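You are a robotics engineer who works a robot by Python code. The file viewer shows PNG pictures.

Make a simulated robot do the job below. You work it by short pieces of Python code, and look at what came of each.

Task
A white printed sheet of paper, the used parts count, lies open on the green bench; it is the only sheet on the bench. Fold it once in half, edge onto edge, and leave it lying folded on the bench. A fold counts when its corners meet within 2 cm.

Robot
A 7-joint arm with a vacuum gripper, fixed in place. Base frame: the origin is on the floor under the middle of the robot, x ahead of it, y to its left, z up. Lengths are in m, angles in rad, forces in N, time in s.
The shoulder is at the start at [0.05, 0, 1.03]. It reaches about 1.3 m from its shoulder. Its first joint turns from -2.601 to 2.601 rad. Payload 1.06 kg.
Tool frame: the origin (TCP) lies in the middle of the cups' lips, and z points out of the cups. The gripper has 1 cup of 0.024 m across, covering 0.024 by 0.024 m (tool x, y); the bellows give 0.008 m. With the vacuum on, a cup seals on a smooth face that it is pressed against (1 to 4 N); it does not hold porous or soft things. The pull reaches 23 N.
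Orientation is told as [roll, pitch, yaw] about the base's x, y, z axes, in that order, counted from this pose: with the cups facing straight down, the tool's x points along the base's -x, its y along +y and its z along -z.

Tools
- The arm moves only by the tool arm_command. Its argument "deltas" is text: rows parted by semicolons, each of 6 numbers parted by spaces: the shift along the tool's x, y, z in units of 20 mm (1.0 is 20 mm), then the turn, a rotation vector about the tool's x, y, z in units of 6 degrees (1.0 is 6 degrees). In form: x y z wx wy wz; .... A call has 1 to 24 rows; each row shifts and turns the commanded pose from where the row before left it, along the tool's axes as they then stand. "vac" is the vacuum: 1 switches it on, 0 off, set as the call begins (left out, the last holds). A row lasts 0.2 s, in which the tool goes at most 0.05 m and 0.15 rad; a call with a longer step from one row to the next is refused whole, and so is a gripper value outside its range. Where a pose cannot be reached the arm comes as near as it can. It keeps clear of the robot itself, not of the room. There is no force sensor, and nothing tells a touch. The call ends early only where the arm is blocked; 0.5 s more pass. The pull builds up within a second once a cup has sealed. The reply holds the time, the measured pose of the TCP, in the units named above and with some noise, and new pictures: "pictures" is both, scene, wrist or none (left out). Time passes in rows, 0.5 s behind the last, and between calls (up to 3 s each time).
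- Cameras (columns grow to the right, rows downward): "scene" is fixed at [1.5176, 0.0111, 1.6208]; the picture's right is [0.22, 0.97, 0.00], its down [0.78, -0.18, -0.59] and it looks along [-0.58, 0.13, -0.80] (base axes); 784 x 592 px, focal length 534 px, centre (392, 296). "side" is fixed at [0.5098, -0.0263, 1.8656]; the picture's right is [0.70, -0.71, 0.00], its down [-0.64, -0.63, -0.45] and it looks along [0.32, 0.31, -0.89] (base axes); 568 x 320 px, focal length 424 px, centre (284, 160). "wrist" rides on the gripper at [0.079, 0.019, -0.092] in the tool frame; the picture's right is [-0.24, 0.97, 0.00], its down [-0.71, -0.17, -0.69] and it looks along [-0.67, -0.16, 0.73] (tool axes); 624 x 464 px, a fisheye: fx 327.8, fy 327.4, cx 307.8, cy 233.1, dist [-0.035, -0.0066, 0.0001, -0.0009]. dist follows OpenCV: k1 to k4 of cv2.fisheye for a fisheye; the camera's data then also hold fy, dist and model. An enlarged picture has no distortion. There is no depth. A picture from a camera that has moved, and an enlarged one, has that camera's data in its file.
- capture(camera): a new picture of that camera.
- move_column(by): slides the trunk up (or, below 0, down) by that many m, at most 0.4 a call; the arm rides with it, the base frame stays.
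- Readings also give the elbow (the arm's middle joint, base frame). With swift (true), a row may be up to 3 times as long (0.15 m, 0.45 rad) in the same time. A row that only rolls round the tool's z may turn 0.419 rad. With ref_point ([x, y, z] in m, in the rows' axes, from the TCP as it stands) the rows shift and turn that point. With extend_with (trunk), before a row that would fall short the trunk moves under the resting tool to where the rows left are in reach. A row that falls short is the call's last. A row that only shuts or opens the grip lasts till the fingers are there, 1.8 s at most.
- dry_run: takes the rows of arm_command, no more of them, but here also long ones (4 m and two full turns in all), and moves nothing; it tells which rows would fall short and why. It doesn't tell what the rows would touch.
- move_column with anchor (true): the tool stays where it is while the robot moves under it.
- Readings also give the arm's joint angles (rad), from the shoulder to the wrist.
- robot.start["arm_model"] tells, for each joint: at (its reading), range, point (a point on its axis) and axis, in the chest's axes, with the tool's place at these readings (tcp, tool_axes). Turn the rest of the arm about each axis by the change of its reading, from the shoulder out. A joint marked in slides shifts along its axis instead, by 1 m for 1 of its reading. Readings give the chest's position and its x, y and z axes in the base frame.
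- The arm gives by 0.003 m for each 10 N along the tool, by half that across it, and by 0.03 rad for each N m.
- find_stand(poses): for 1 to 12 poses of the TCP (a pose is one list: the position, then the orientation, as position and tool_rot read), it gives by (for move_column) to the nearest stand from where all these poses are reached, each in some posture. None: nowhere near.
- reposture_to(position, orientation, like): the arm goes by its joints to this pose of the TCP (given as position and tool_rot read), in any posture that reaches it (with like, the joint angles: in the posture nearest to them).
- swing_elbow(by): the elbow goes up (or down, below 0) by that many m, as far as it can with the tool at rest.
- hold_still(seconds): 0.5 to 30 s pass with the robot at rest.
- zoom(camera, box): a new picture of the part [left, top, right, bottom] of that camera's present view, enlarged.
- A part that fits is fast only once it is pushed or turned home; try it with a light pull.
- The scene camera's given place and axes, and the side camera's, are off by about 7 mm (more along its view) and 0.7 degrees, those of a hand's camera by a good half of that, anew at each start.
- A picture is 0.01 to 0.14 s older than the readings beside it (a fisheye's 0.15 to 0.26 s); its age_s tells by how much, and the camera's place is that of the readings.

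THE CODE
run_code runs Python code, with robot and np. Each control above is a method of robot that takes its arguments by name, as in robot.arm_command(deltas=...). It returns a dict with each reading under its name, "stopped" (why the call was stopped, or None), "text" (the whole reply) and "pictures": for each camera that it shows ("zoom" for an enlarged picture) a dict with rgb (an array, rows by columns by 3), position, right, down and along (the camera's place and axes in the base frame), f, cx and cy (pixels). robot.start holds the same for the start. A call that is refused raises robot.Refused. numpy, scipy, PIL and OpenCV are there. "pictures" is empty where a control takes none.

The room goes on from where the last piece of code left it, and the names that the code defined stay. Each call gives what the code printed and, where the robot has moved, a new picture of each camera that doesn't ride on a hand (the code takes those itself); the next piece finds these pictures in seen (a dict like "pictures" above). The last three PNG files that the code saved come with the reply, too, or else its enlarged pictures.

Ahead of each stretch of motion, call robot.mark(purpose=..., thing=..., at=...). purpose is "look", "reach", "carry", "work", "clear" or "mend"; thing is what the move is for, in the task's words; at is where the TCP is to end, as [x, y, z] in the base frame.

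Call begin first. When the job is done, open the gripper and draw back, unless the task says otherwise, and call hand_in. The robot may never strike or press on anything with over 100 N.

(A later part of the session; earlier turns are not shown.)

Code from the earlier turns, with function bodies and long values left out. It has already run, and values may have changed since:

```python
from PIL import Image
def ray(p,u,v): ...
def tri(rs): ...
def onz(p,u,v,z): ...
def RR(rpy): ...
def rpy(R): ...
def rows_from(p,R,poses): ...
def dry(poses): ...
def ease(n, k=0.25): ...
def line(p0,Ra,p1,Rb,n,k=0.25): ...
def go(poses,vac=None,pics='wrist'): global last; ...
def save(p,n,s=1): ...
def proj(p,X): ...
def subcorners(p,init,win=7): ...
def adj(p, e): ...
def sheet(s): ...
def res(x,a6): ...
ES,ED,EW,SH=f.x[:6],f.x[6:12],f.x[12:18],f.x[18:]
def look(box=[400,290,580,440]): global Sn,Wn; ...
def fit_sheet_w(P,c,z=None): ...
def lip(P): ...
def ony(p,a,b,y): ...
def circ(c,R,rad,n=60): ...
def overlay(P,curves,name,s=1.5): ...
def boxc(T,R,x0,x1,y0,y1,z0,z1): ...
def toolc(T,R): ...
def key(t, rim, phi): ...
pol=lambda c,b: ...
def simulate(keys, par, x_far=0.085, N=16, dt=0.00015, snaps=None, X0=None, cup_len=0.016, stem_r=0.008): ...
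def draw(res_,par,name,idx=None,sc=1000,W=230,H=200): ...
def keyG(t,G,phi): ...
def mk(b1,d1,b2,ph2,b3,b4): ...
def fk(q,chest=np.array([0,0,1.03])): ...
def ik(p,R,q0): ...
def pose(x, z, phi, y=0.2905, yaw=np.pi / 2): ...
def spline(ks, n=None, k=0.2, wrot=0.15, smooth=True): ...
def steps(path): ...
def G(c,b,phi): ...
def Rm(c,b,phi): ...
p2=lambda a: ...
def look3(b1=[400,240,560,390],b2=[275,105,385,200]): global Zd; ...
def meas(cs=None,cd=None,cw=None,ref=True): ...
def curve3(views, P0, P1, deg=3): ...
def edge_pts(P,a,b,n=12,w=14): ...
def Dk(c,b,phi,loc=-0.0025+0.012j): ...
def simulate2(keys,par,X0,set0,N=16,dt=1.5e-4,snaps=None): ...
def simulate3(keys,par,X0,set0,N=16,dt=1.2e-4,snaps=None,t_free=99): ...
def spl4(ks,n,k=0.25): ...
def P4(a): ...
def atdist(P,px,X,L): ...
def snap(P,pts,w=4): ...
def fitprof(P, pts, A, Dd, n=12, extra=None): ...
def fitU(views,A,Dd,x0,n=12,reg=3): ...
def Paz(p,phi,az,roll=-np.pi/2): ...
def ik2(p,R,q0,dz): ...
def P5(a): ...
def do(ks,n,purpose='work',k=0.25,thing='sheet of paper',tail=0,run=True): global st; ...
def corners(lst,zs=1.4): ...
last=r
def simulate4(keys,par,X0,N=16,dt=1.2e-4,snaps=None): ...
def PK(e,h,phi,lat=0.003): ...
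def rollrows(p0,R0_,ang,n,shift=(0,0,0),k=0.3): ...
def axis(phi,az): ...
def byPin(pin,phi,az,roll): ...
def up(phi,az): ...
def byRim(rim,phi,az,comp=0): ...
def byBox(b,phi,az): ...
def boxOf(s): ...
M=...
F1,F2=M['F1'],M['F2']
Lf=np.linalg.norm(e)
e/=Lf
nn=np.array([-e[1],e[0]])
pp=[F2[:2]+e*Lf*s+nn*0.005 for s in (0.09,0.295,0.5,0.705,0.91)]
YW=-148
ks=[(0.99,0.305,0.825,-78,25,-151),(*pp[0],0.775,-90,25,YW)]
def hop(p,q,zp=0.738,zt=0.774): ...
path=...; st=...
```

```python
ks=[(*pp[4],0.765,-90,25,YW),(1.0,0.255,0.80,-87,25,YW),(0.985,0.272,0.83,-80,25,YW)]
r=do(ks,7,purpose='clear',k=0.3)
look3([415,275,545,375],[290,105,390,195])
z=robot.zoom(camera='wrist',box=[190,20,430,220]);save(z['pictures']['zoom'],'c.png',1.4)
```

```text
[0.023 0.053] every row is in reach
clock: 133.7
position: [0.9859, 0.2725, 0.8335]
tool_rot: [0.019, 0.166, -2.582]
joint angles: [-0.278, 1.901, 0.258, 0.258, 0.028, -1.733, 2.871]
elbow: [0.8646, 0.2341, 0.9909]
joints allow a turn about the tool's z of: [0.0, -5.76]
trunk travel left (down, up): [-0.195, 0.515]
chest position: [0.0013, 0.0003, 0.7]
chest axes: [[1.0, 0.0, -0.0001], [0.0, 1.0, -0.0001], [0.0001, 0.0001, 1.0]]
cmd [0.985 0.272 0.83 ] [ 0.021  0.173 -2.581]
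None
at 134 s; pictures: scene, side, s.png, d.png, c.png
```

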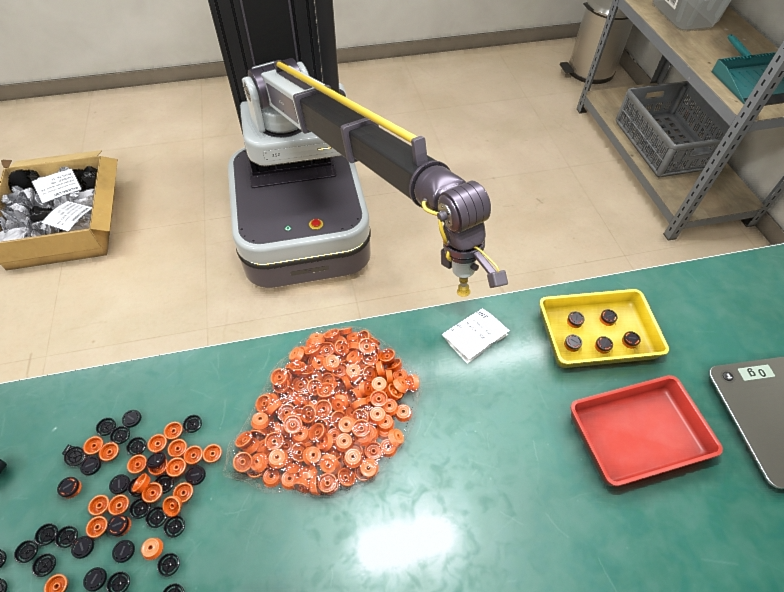

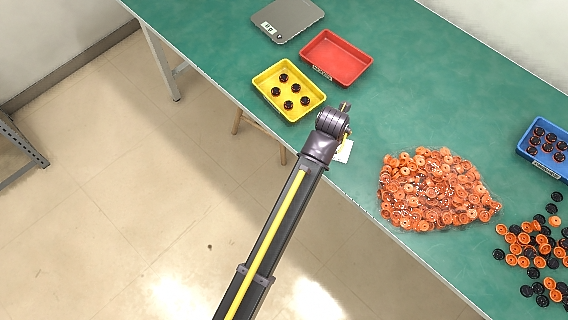

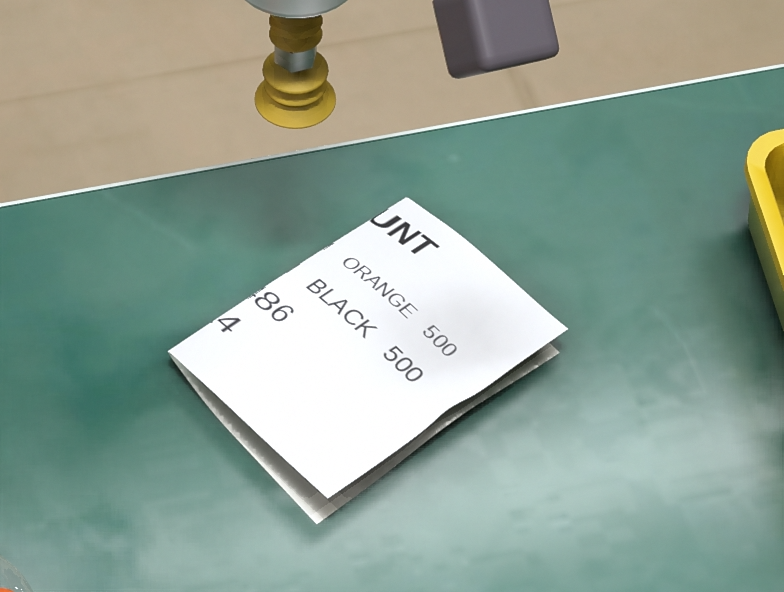

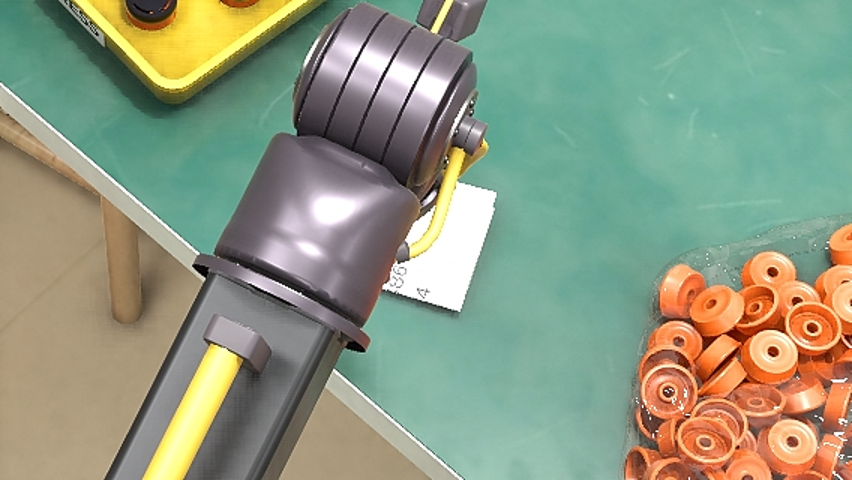

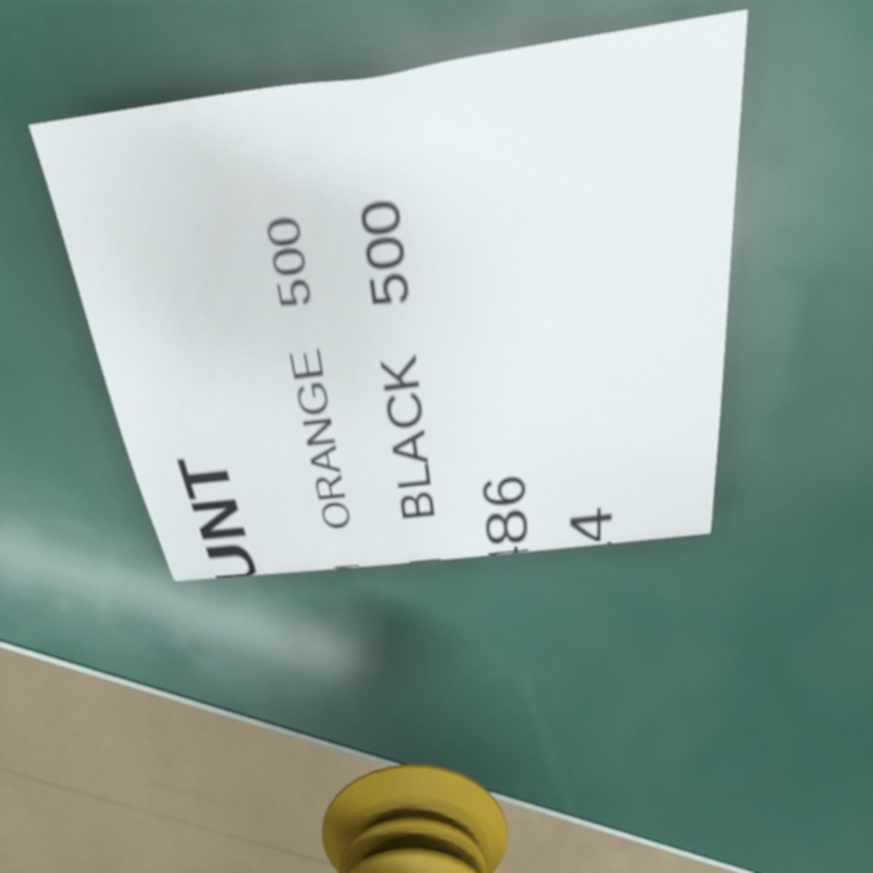

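```python
M=corners([('A',(568,328),(29,124),None),('B',(328,498),(748,10),(496,191)),('F1',(168,352),(711,533),(459,311)),('F2',(407,197),(175,580),None)])
Sa_=adj(Sn,ES)
M['C']=onz(Sa_,317,524,0.7508);M['D']=onz(Sa_,560,352,0.7508);print(M['C'].round(4),M['D'].round(4))
for a,b in [('A','D'),('B','C'),('F1','F2'),('A','B'),('C','D'),('A','F2'),('D','F2'),('B','F1'),('C','F1')]: print(a,b,np.linalg.norm(M[a]-M[b]).round(4),(M[a]-M[b]).round(4))
P=robot.zoom(camera='scene',box=[435,300,520,368])['pictures']['zoom'];save(P,'s2.png',1.4)
```

```text
A [1.0459 0.352  0.7684] [0.0003 0.0003] tool [ 0.081  -0.037   0.0789]
B [1.0879 0.2599 0.7666] [0.0007 0.0018 0.0016] tool [0.0676 0.0634 0.0803]
F1 [1.0215 0.2282 0.7564] [0.0008 0.002  0.0015] tool [-0.0061  0.055   0.0782]
F2 [0.9821 0.3214 0.7596] [0.0009 0.0009] tool [ 0.0102 -0.0449  0.0758]
[1.0875 0.2579 0.7508] [1.0443 0.3531 0.7508]
A D 0.0177 [ 0.0017 -0.0011  0.0176]
B C 0.016 [0.0004 0.002  0.0158]
F1 F2 0.1013 [ 0.0394 -0.0932 -0.0032]
A B 0.1012 [-0.042   0.0921  0.0018]
C D 0.1045 [ 0.0432 -0.0952  0.    ]
A F2 0.0713 [0.0638 0.0305 0.0089]
D F2 0.0703 [ 0.0621  0.0316 -0.0088]
B F1 0.0742 [0.0664 0.0316 0.0102]
C F1 0.0725 [ 0.0659  0.0297 -0.0056]
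at 134 s; pictures: s2.png
```

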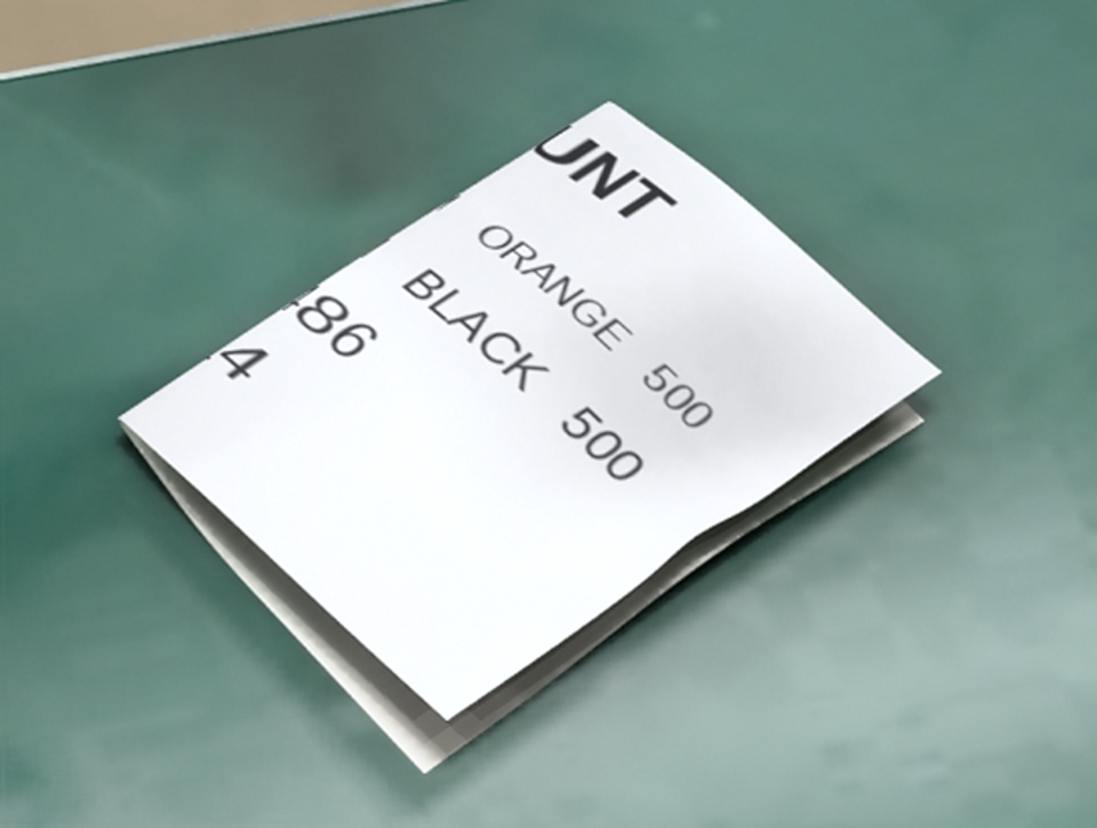

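```python
ZW=adj(z['pictures']['zoom'],EW)
for zz in (0.752,0.755,0.758):
    a=onz(ZW,711/1.4,533/1.4,zz);b=onz(ZW,175/1.4,580/1.4,zz)
    print(zz,a.round(4),b.round(4),np.linalg.norm(a-b).round(4),onz(Sa_,168,352,zz).round(4),onz(Sa_,407,197,zz).round(4))
for zz in (0.760,0.763,0.766):
    a=onz(ZW,29/1.4,124/1.4,zz);b=onz(ZW,748/1.4,10/1.4,zz)
    print(zz,a.round(4),b.round(4),np.linalg.norm(a-b).round(4),onz(Sa_,568,328,zz).round(4),onz(Sa_,328,498,zz).round(4))
```

```text
0.752 [1.0227 0.2259 0.752 ] [0.9797 0.3235 0.752 ] 0.1066 [1.0181 0.2294 0.752 ] [0.9768 0.3235 0.752 ]
0.755 [1.0232 0.227  0.755 ] [0.9809 0.323  0.755 ] 0.1049 [1.0198 0.2286 0.755 ] [0.9787 0.3224 0.755 ]
0.758 [1.0237 0.228  0.758 ] [0.9821 0.3224 0.758 ] 0.1032 [1.0215 0.2279 0.758 ] [0.9805 0.3213 0.758 ]
0.76 [1.0456 0.3554 0.76  ] [1.0912 0.2584 0.76  ] 0.1072 [1.0413 0.355  0.76  ] [1.0841 0.2613 0.76  ]
0.763 [1.0457 0.3543 0.763 ] [1.0905 0.2589 0.763 ] 0.1054 [1.0429 0.3538 0.763 ] [1.0856 0.2604 0.763 ]
0.766 [1.0458 0.3531 0.766 ] [1.0899 0.2594 0.766 ] 0.1036 [1.0446 0.3526 0.766 ] [1.0871 0.2596 0.766 ]
at 134 s; pictures: none, as the robot has not moved
```

```python
P0=robot.zoom(camera='scene',box=[435,300,520,368])['pictures']['zoom']
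r=robot.hold_still(seconds=6)
P1=robot.zoom(camera='scene',box=[435,300,520,368])['pictures']['zoom']
d=np.abs(P0['rgb'].astype(int)-P1['rgb'].astype(int)).sum(-1)
print((d>80).sum())
Image.fromarray(np.hstack([P0['rgb'],P1['rgb']])).save('s2.png')
```

```text
0
at 140 s; pictures: scene, side, s2.png
```

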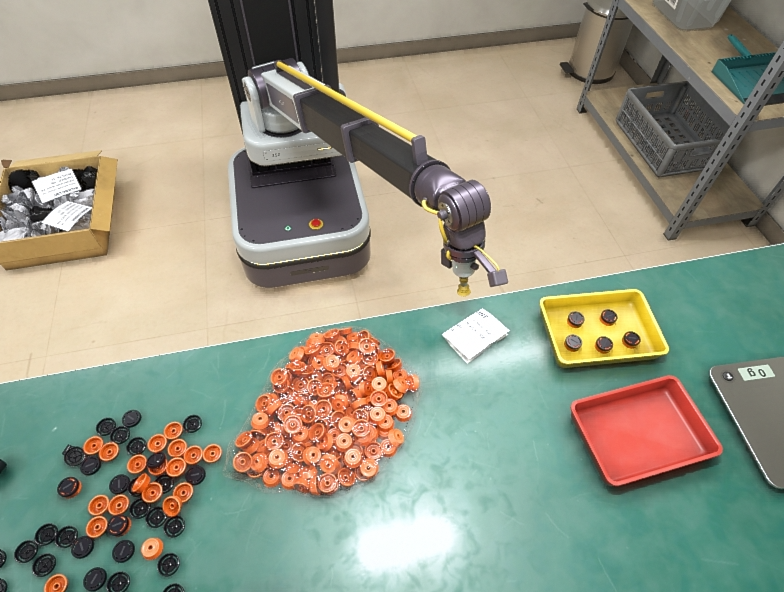

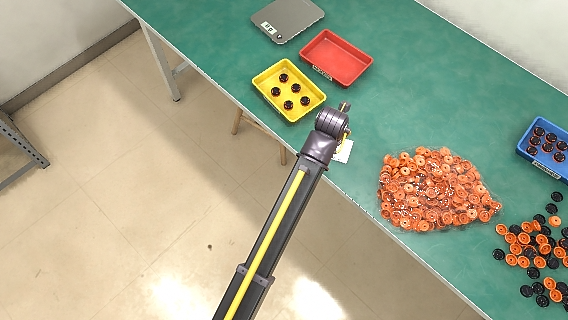

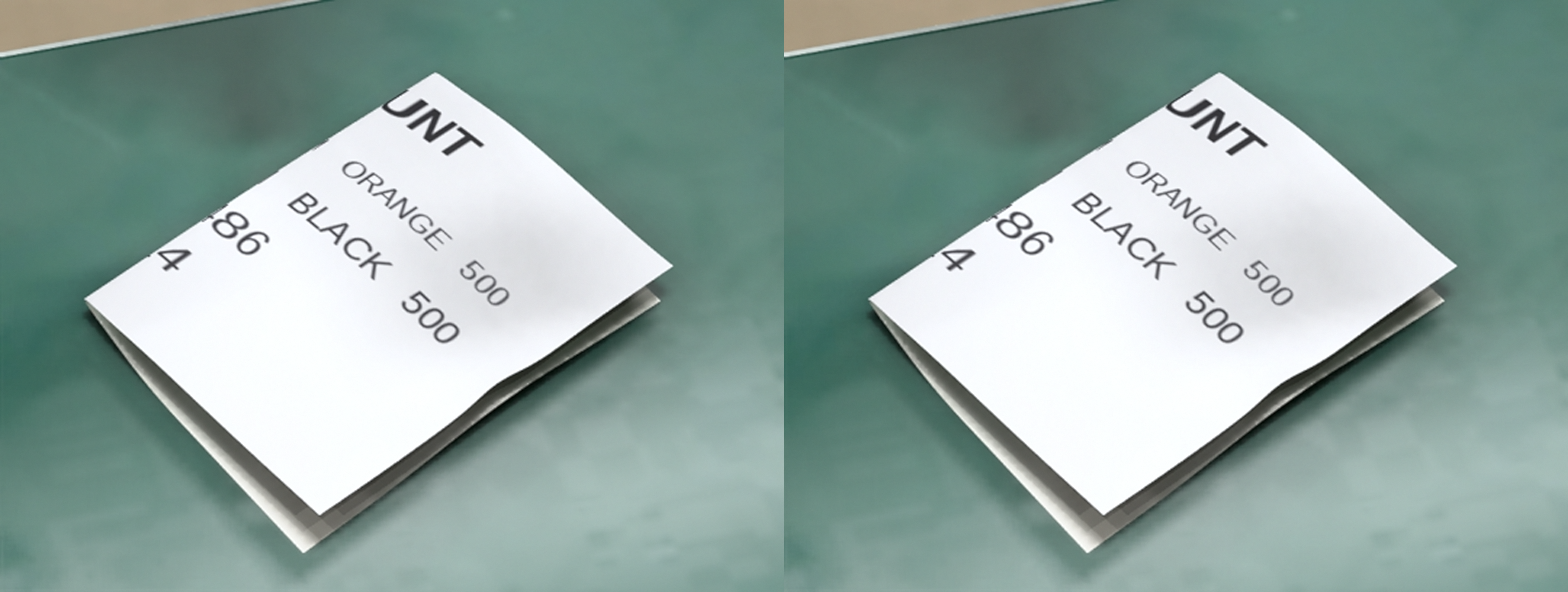

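```python
F1=np.array([1.0225,0.2275]);F2=np.array([0.9805,0.323])
e=F1-F2;Lf=np.linalg.norm(e);e/=Lf;nn=np.array([-e[1],e[0]])
pp=[F2+e*Lf*s+nn*o for s,o in ((0.88,0.007),(0.63,0.008),(0.37,0.008),(0.12,0.008))]
print(np.round(pp,4))
ZP=0.735
ks=[(1.012,0.254,0.803,-87,25,YW),(*pp[0],0.772,-90,25,YW)]
path=[P5(a) for a in spl4([st]+ks,6,0.3)]
path+=[P5((*pp[0],zz,-90,25,YW)) for zz in (0.763,0.754,0.746,0.739,ZP,ZP,ZP)]
path+=hop(pp[0],pp[1],ZP,0.770)
d=dry(path)['text'];print(steps(path),d,len(path))
assert 'every row' in d
robot.mark(purpose='work',thing='sheet of paper',at=[float(pp[1][0]),float(pp[1][1]),ZP])
r=go(path);st=[*pp[1],ZP,-90,25,YW];print(r['stopped'])
look3([415,275,545,375],[290,105,390,195]);print(lip(Wn))
```

```text
[[1.0239 0.2418]
 [1.0143 0.2661]
 [1.0034 0.2909]
 [0.9929 0.3148]]
[0.018 0.048] every row is in reach 24
clock: 144.6
position: [1.014, 0.2667, 0.7418]
tool_rot: [-0.001, 0.01, -2.586]
joint angles: [-0.271, 1.799, 0.274, 0.274, 0.003, -1.794, 2.855]
elbow: [0.9223, 0.2408, 0.9125]
joints allow a turn about the tool's z of: [0.0, -5.76]
trunk travel left (down, up): [-0.195, 0.515]
chest position: [-0.0004, -0.0, 0.7004]
chest axes: [[1.0, 0.0, 0.0014], [0.0, 1.0, 0.0003], [-0.0014, -0.0003, 1.0]]
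cmd [1.0143 0.2661 0.735 ] [ 0.     0.    -2.583]
None
8.910448293731433
at 145 s; pictures: scene, side, w.png, s.png, d.png
```

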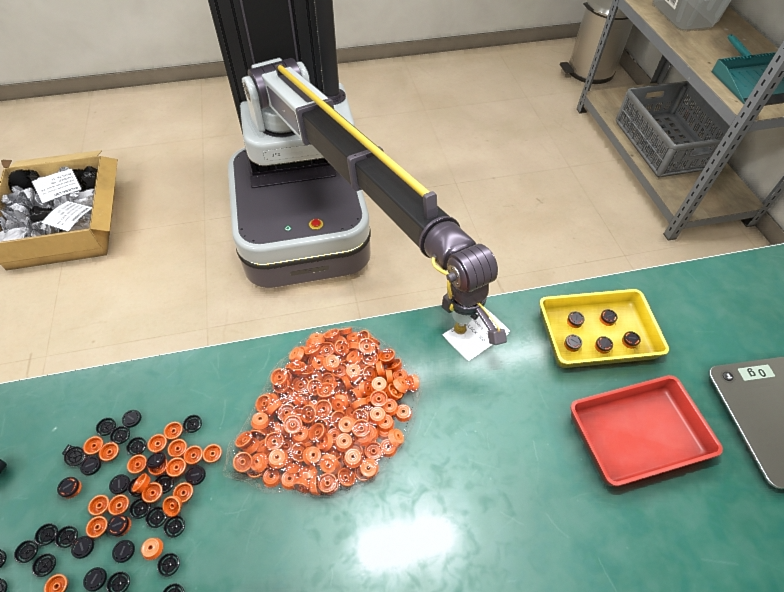

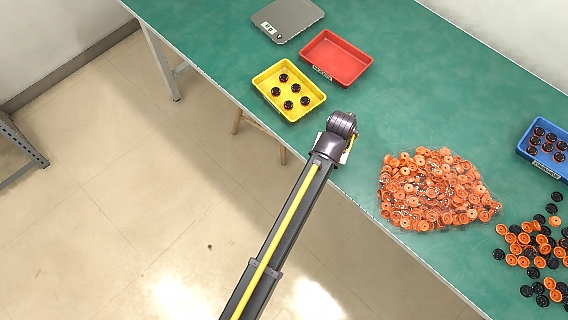

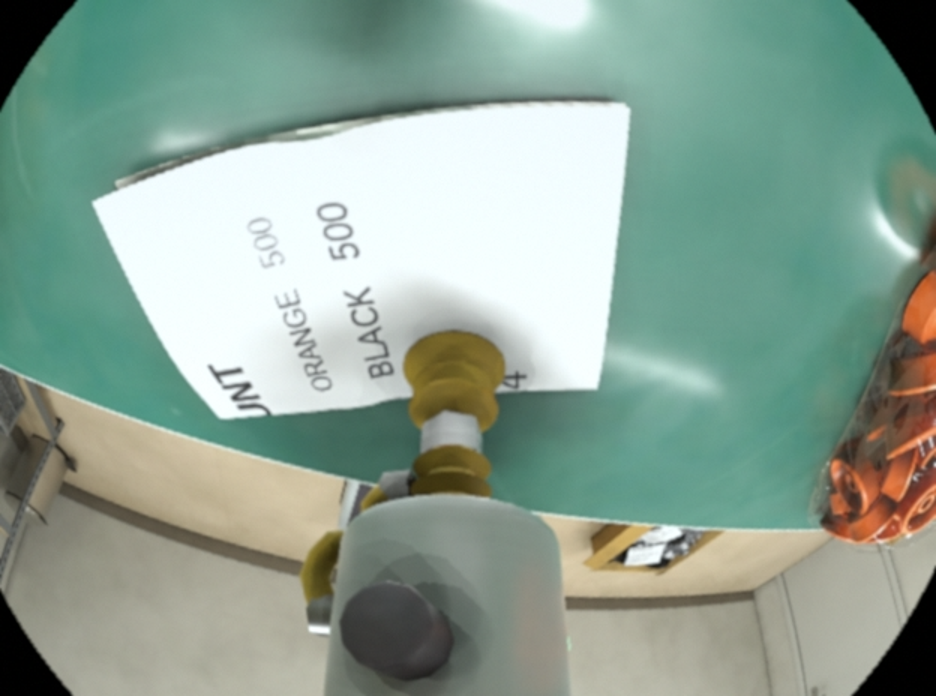

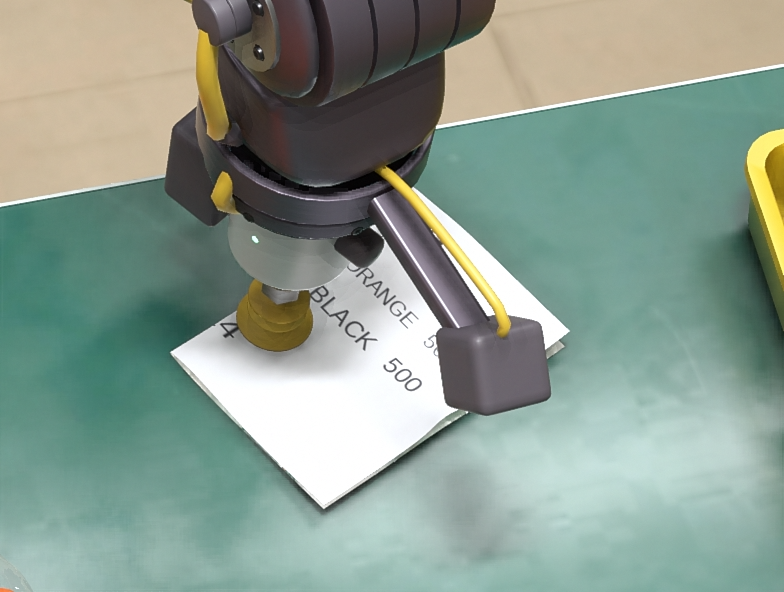

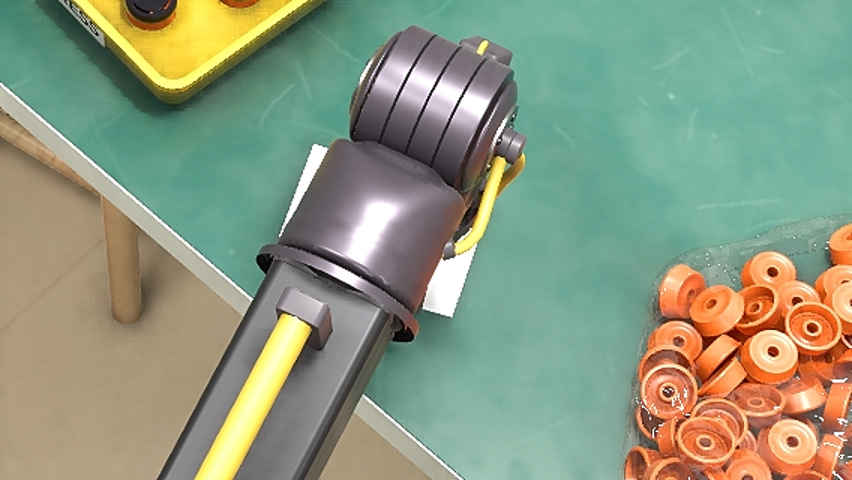

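```python
path=hop(pp[1],pp[2],ZP,0.770)+hop(pp[2],pp[3],ZP,0.770)
d=dry(path)['text'];print(steps(path),d,len(path))
assert 'every row' in d
robot.mark(purpose='work',thing='sheet of paper',at=[float(pp[3][0]),float(pp[3][1]),ZP])
r=go(path);st=[*pp[3],ZP,-90,25,YW];print(r['stopped'])
assert r['stopped'] is None
ks=[(*pp[3],0.768,-90,25,YW),(0.982,0.303,0.825,-82,25,YW),(0.955,0.275,0.90,-66,25,YW)]
r=do(ks,10,purpose='clear',k=0.3)
look3([415,275,545,375],[290,105,390,195])
z=robot.zoom(camera='wrist',box=[220,40,400,190]);save(z['pictures']['zoom'],'c.png',1.4)
```

```text
[0.016 0.   ] every row is in reach 22
clock: 149.1
position: [0.9916, 0.3148, 0.7428]
tool_rot: [0.0, -0.002, -2.584]
joint angles: [-0.323, 1.801, 0.271, 0.271, 0.0, -1.801, 2.906]
elbow: [0.898, 0.2828, 0.91]
joints allow a turn about the tool's z of: [0.0, -5.76]
trunk travel left (down, up): [-0.195, 0.515]
chest position: [-0.0002, -0.0, 0.7004]
chest axes: [[1.0, 0.0, 0.0012], [0.0, 1.0, 0.0003], [-0.0012, -0.0003, 1.0]]
cmd [0.9929 0.3148 0.735 ] [ 0.     0.    -2.583]
None
[0.026 0.079] every row is in reach
clock: 151.5
position: [0.9547, 0.2763, 0.901]
tool_rot: [0.056, 0.42, -2.573]
joint angles: [-0.284, 1.981, 0.234, 0.234, 0.061, -1.562, 2.88]
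elbow: [0.7969, 0.2168, 1.0381]
joints allow a turn about the tool's z of: [0.0, -5.76]
trunk travel left (down, up): [-0.195, 0.515]
chest position: [0.0006, 0.0002, 0.701]
chest axes: [[1.0, 0.0, 0.0001], [0.0, 1.0, 0.0], [-0.0001, 0.0, 1.0]]
cmd [0.955 0.275 0.9  ] [ 0.054  0.416 -2.572]
None
at 151 s; pictures: scene, side, s.png, d.png, c.png
```

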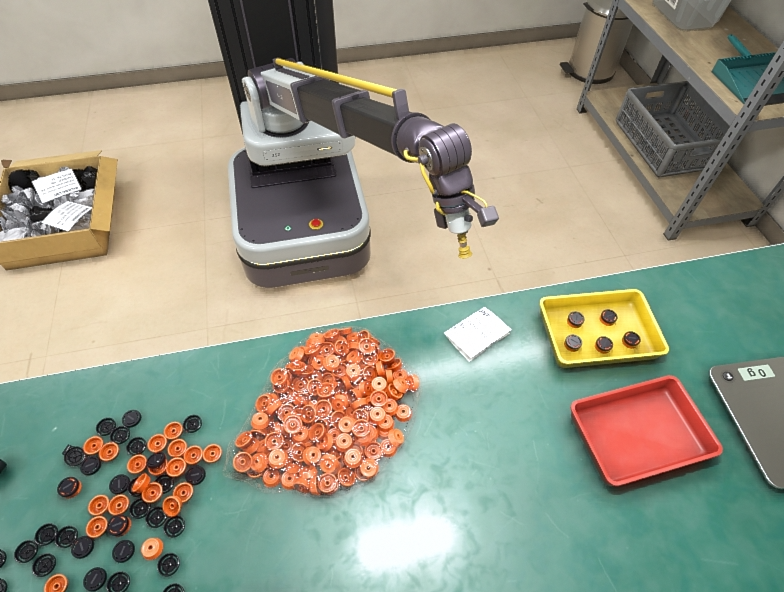

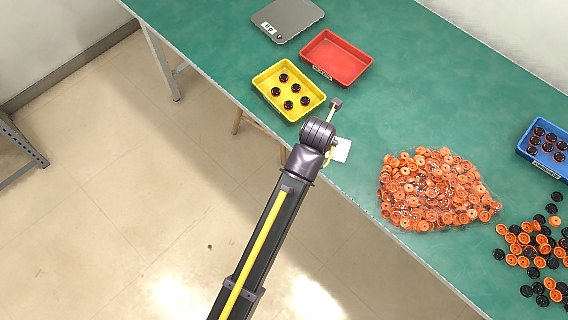

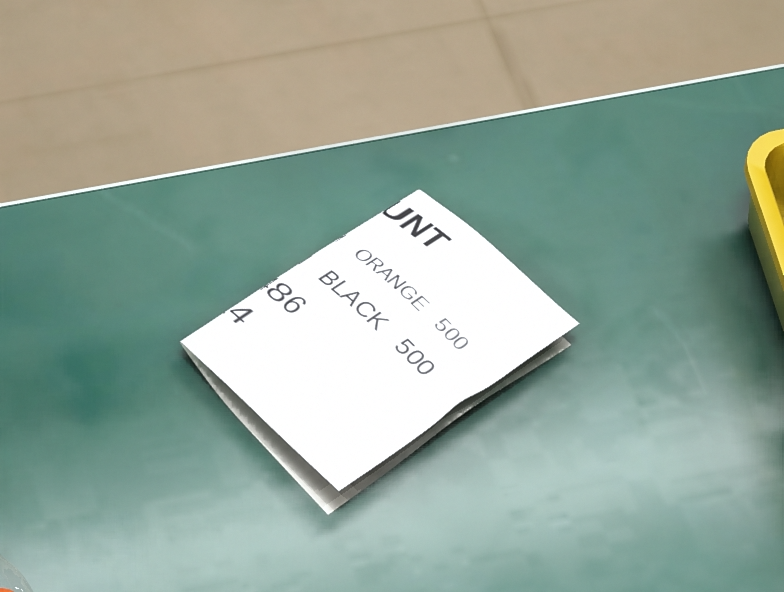

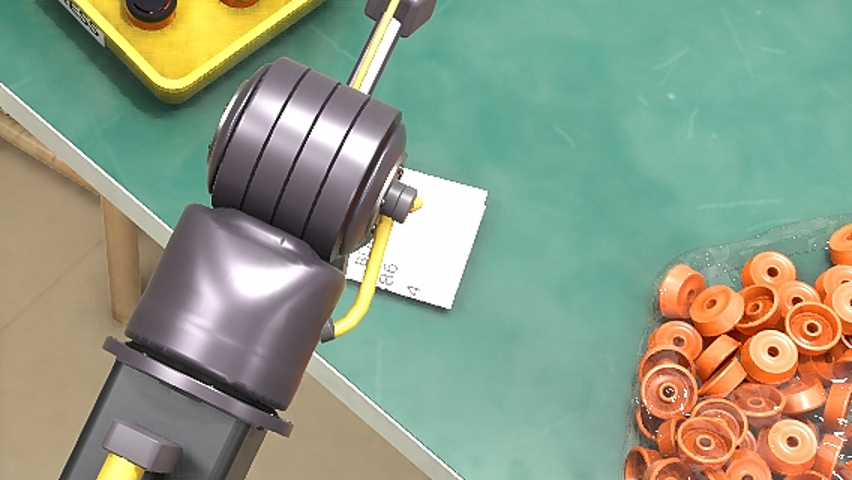

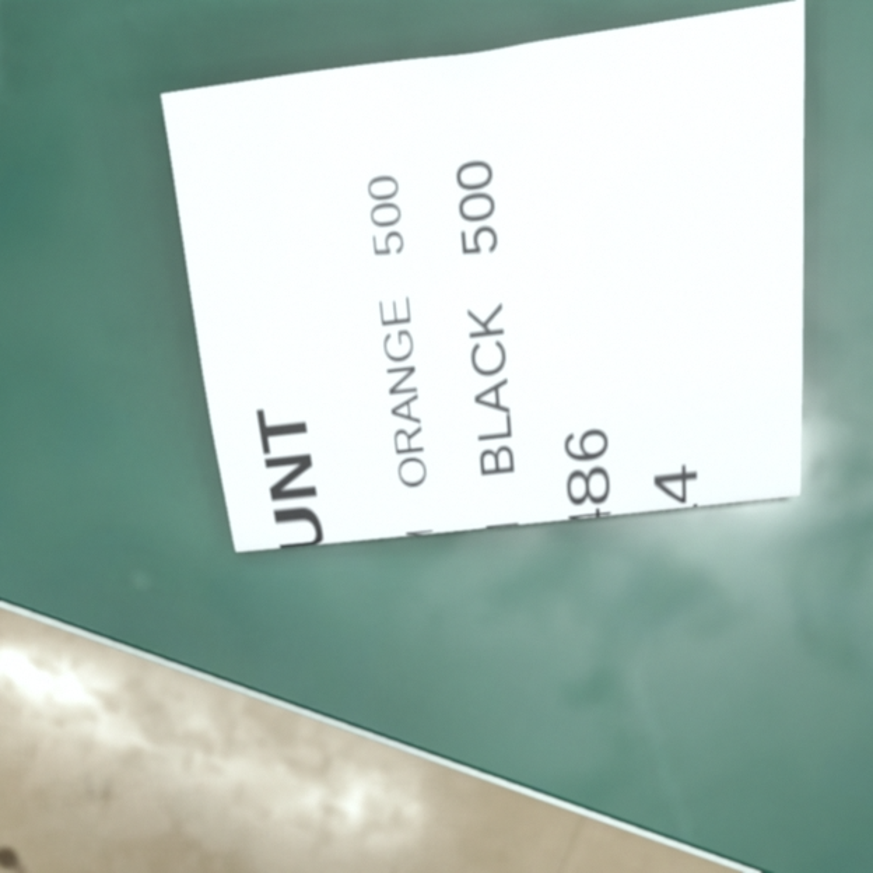

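```python
z=robot.zoom(camera='wrist',box=[225,28,405,190]);save(z['pictures']['zoom'],'c.png',1.4)
P=robot.zoom(camera='scene',box=[437,298,520,366])['pictures']['zoom'];save(P,'s2.png',1.4);Pz=P
now=robot.capture(camera='scene')['pictures']['scene']['rgb']
s0=robot.start['pictures']['scene']['rgb']
d=np.clip(np.abs(now.astype(int)-s0.astype(int)).sum(-1),0,255).astype(np.uint8)
Image.fromarray(np.hstack([s0,np.dstack([d]*3)])).save('df.png')
```

```text
at 151 s; pictures: c.png, s2.png, df.png
```

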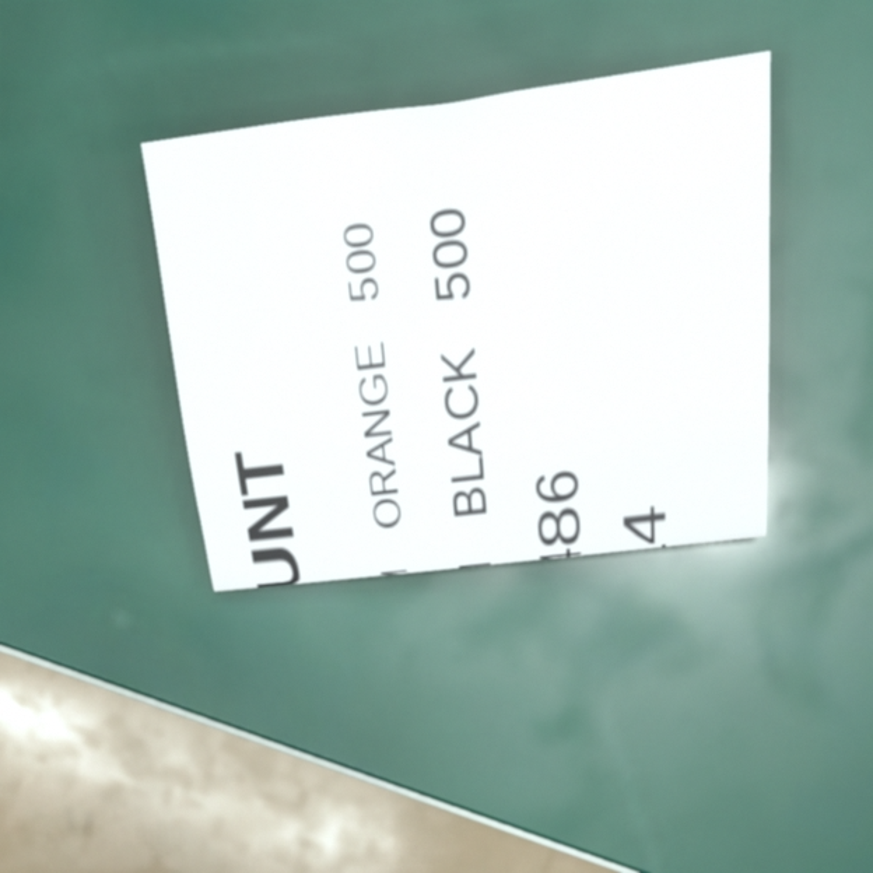

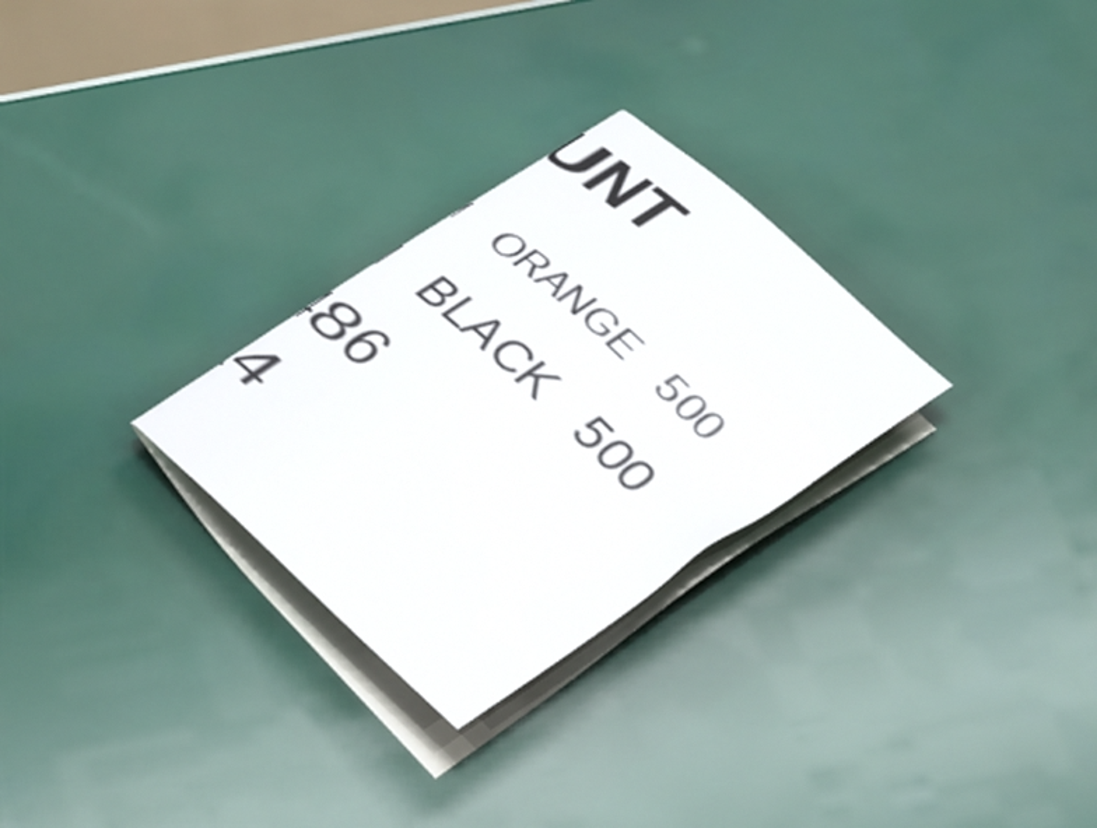

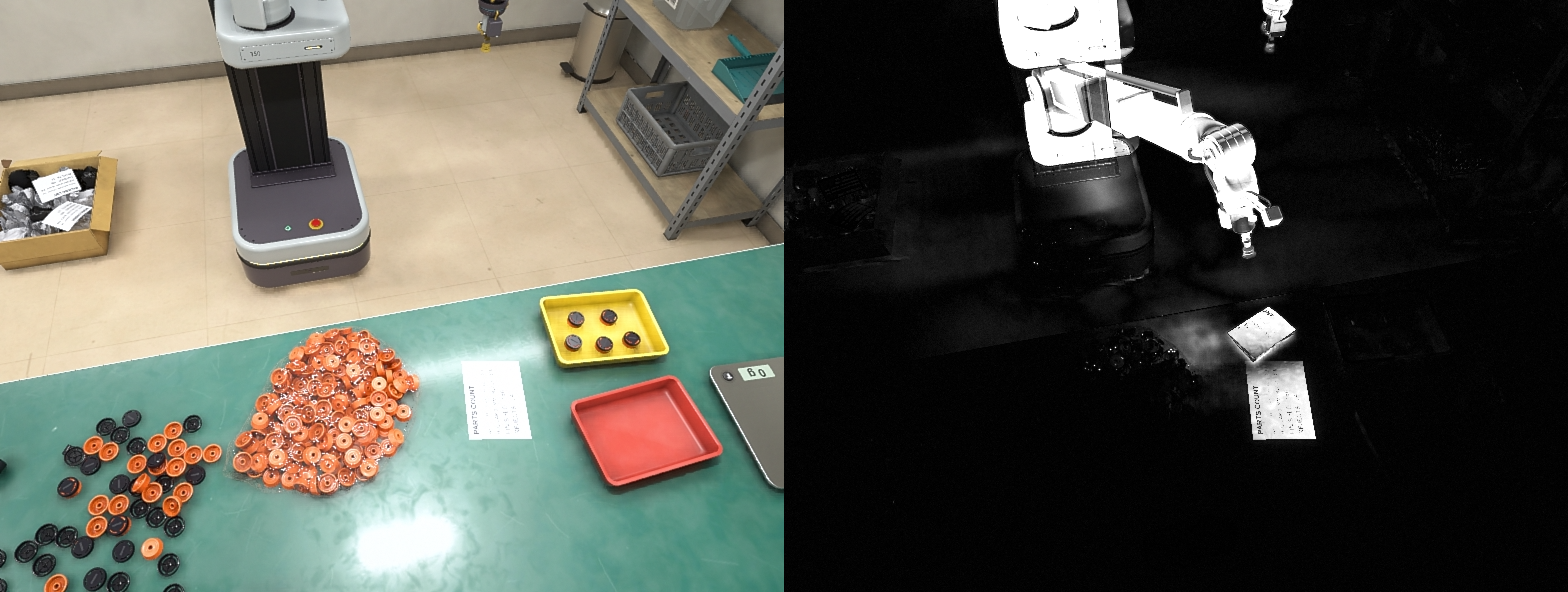

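```python
Pa=adj(Pz,ES);ZW=adj(z['pictures']['zoom'],EW)
S={k:(u/1.4,v/1.4) for k,(u,v) in dict(A=(953,385),B=(458,729),C=(436,778),D=(936,429),F1=(131,423),F2=(623,110)).items()}
W={k:(u/1.4,v/1.4) for k,(u,v) in dict(A=(141,143),B=(771,50),F1=(767,536),F2=(214,591)).items()}
M={}
for k in W:
    X,er=tri([ray(Pa,*S[k]),ray(ZW,*W[k])]);M[k]=X;print(k,X.round(4),np.round(er,4))
for k in 'CD': M[k]=onz(Pa,*S[k],0.7505);print(k,M[k].round(4))
for a,b in [('A','D'),('B','C'),('F1','F2'),('A','B'),('C','D'),('A','F2'),('D','F2'),('B','F1'),('C','F1')]: print(a,b,np.linalg.norm(M[a]-M[b]).round(4))
# scene camera alone: top corner as far from the fold's end as the bottom one
for t,b,f in (('A','D','F2'),('B','C','F1')):
    for zf in (0.753,0.757):
        F=onz(Pa,*S[f],zf);L=np.linalg.norm(M[b]-F)
        for dl in (-0.001,0,0.001):
            c=[q for q in atdist(Pa,S[t],F,L+dl) if q[2]<0.80]
            print(t,zf,dl,round(L,4),[(q,np.linalg.norm(q-M[b]).round(4)) for q in c if q[2]>0.75])
```

```text
A [1.0445 0.3572 0.7676] [0.001 0.001]
B [1.0878 0.2634 0.7704] [0.0011 0.0011]
F1 [1.0217 0.2325 0.7622] [0.0011 0.0011]
F2 [0.9791 0.327  0.7586] [0.001 0.001]
C [1.0847 0.2625 0.7505]
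D [1.0422 0.3577 0.7505]
A D 0.0172
B C 0.0201
F1 F2 0.1037
A B 0.1034
C D 0.1043
A F2 0.0725
D F2 0.0706
B F1 0.0734
C F1 0.0707
A 0.753 -0.001 0.0731 [(array([1.04  , 0.3595, 0.7593]), np.float64(0.0092))]
A 0.753 0 0.0731 [(array([1.0413, 0.3586, 0.7617]), np.float64(0.0113))]
A 0.753 0.001 0.0731 [(array([1.0424, 0.3577, 0.7638]), np.float64(0.0133))]
A 0.757 -0.001 0.0717 [(array([1.0406, 0.359 , 0.7606]), np.float64(0.0103))]
A 0.757 0 0.0717 [(array([1.0421, 0.358 , 0.7632]), np.float64(0.0127))]
A 0.757 0.001 0.0717 [(array([1.0434, 0.357 , 0.7655]), np.float64(0.0151))]
B 0.753 -0.001 0.0747 [(array([1.082 , 0.2656, 0.7596]), np.float64(0.01))]
B 0.753 0 0.0747 [(array([1.0831, 0.2649, 0.7619]), np.float64(0.0118))]
B 0.753 0.001 0.0747 [(array([1.0842, 0.2643, 0.764 ]), np.float64(0.0136))]
B 0.757 -0.001 0.0732 [(array([1.0825, 0.2652, 0.7607]), np.float64(0.0108))]
B 0.757 0 0.0732 [(array([1.0838, 0.2645, 0.7633]), np.float64(0.013))]
B 0.757 0.001 0.0732 [(array([1.085 , 0.2638, 0.7656]), np.float64(0.0152))]
at 151 s; pictures: none, as the robot has not moved
```

```python
from scipy import ndimage as ndi
def blob(P,u,v,r=14):
    g=P['rgb'].astype(float).sum(-1);g=ndi.gaussian_filter(g,2.5)-ndi.gaussian_filter(g,12)
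    u=int(u);v=int(v);w=g[v-r:v+r+1,u-r:u+r+1];j,i=np.unravel_index(np.argmax(w),w.shape)
    m=np.clip(w-0.5*w.max(),0,None);lab,_=ndi.label(m>0);m*=lab==lab[j,i]
    cj,ci=ndi.center_of_mass(m);return u-r+ci+0.5,v-r+cj+0.5
a=blob(Pz,693/1.4,44/1.4,9);b=blob(z['pictures']['zoom'],121/1.4,618/1.4,9);print(np.array(a)*1.4,np.array(b)*1.4)
X,er=tri([ray(Pa,*a),ray(ZW,*b)]);print('bench spot',X.round(4),np.round(er,4))
zb=X[2]
for k in 'CD': M[k]=onz(Pa,*S[k],zb+0.0007)
for a_,b_ in [('A','D'),('B','C'),('C','D'),('D','F2'),('C','F1'),('A','F2'),('B','F1')]: print(a_,b_,np.linalg.norm(M[a_]-M[b_]).round(4))
```

```text
[694.97250047  45.32851146] [121.297548   619.48495431]
bench spot [0.968  0.3432 0.7564] [0.001 0.001]
A D 0.0108
B C 0.0135
C D 0.1035
D F2 0.0723
C F1 0.0722
A F2 0.0725
B F1 0.0734
at 151 s; pictures: none, as the robot has not moved
```

Request:
hand_in()

```text
Handed in.
```

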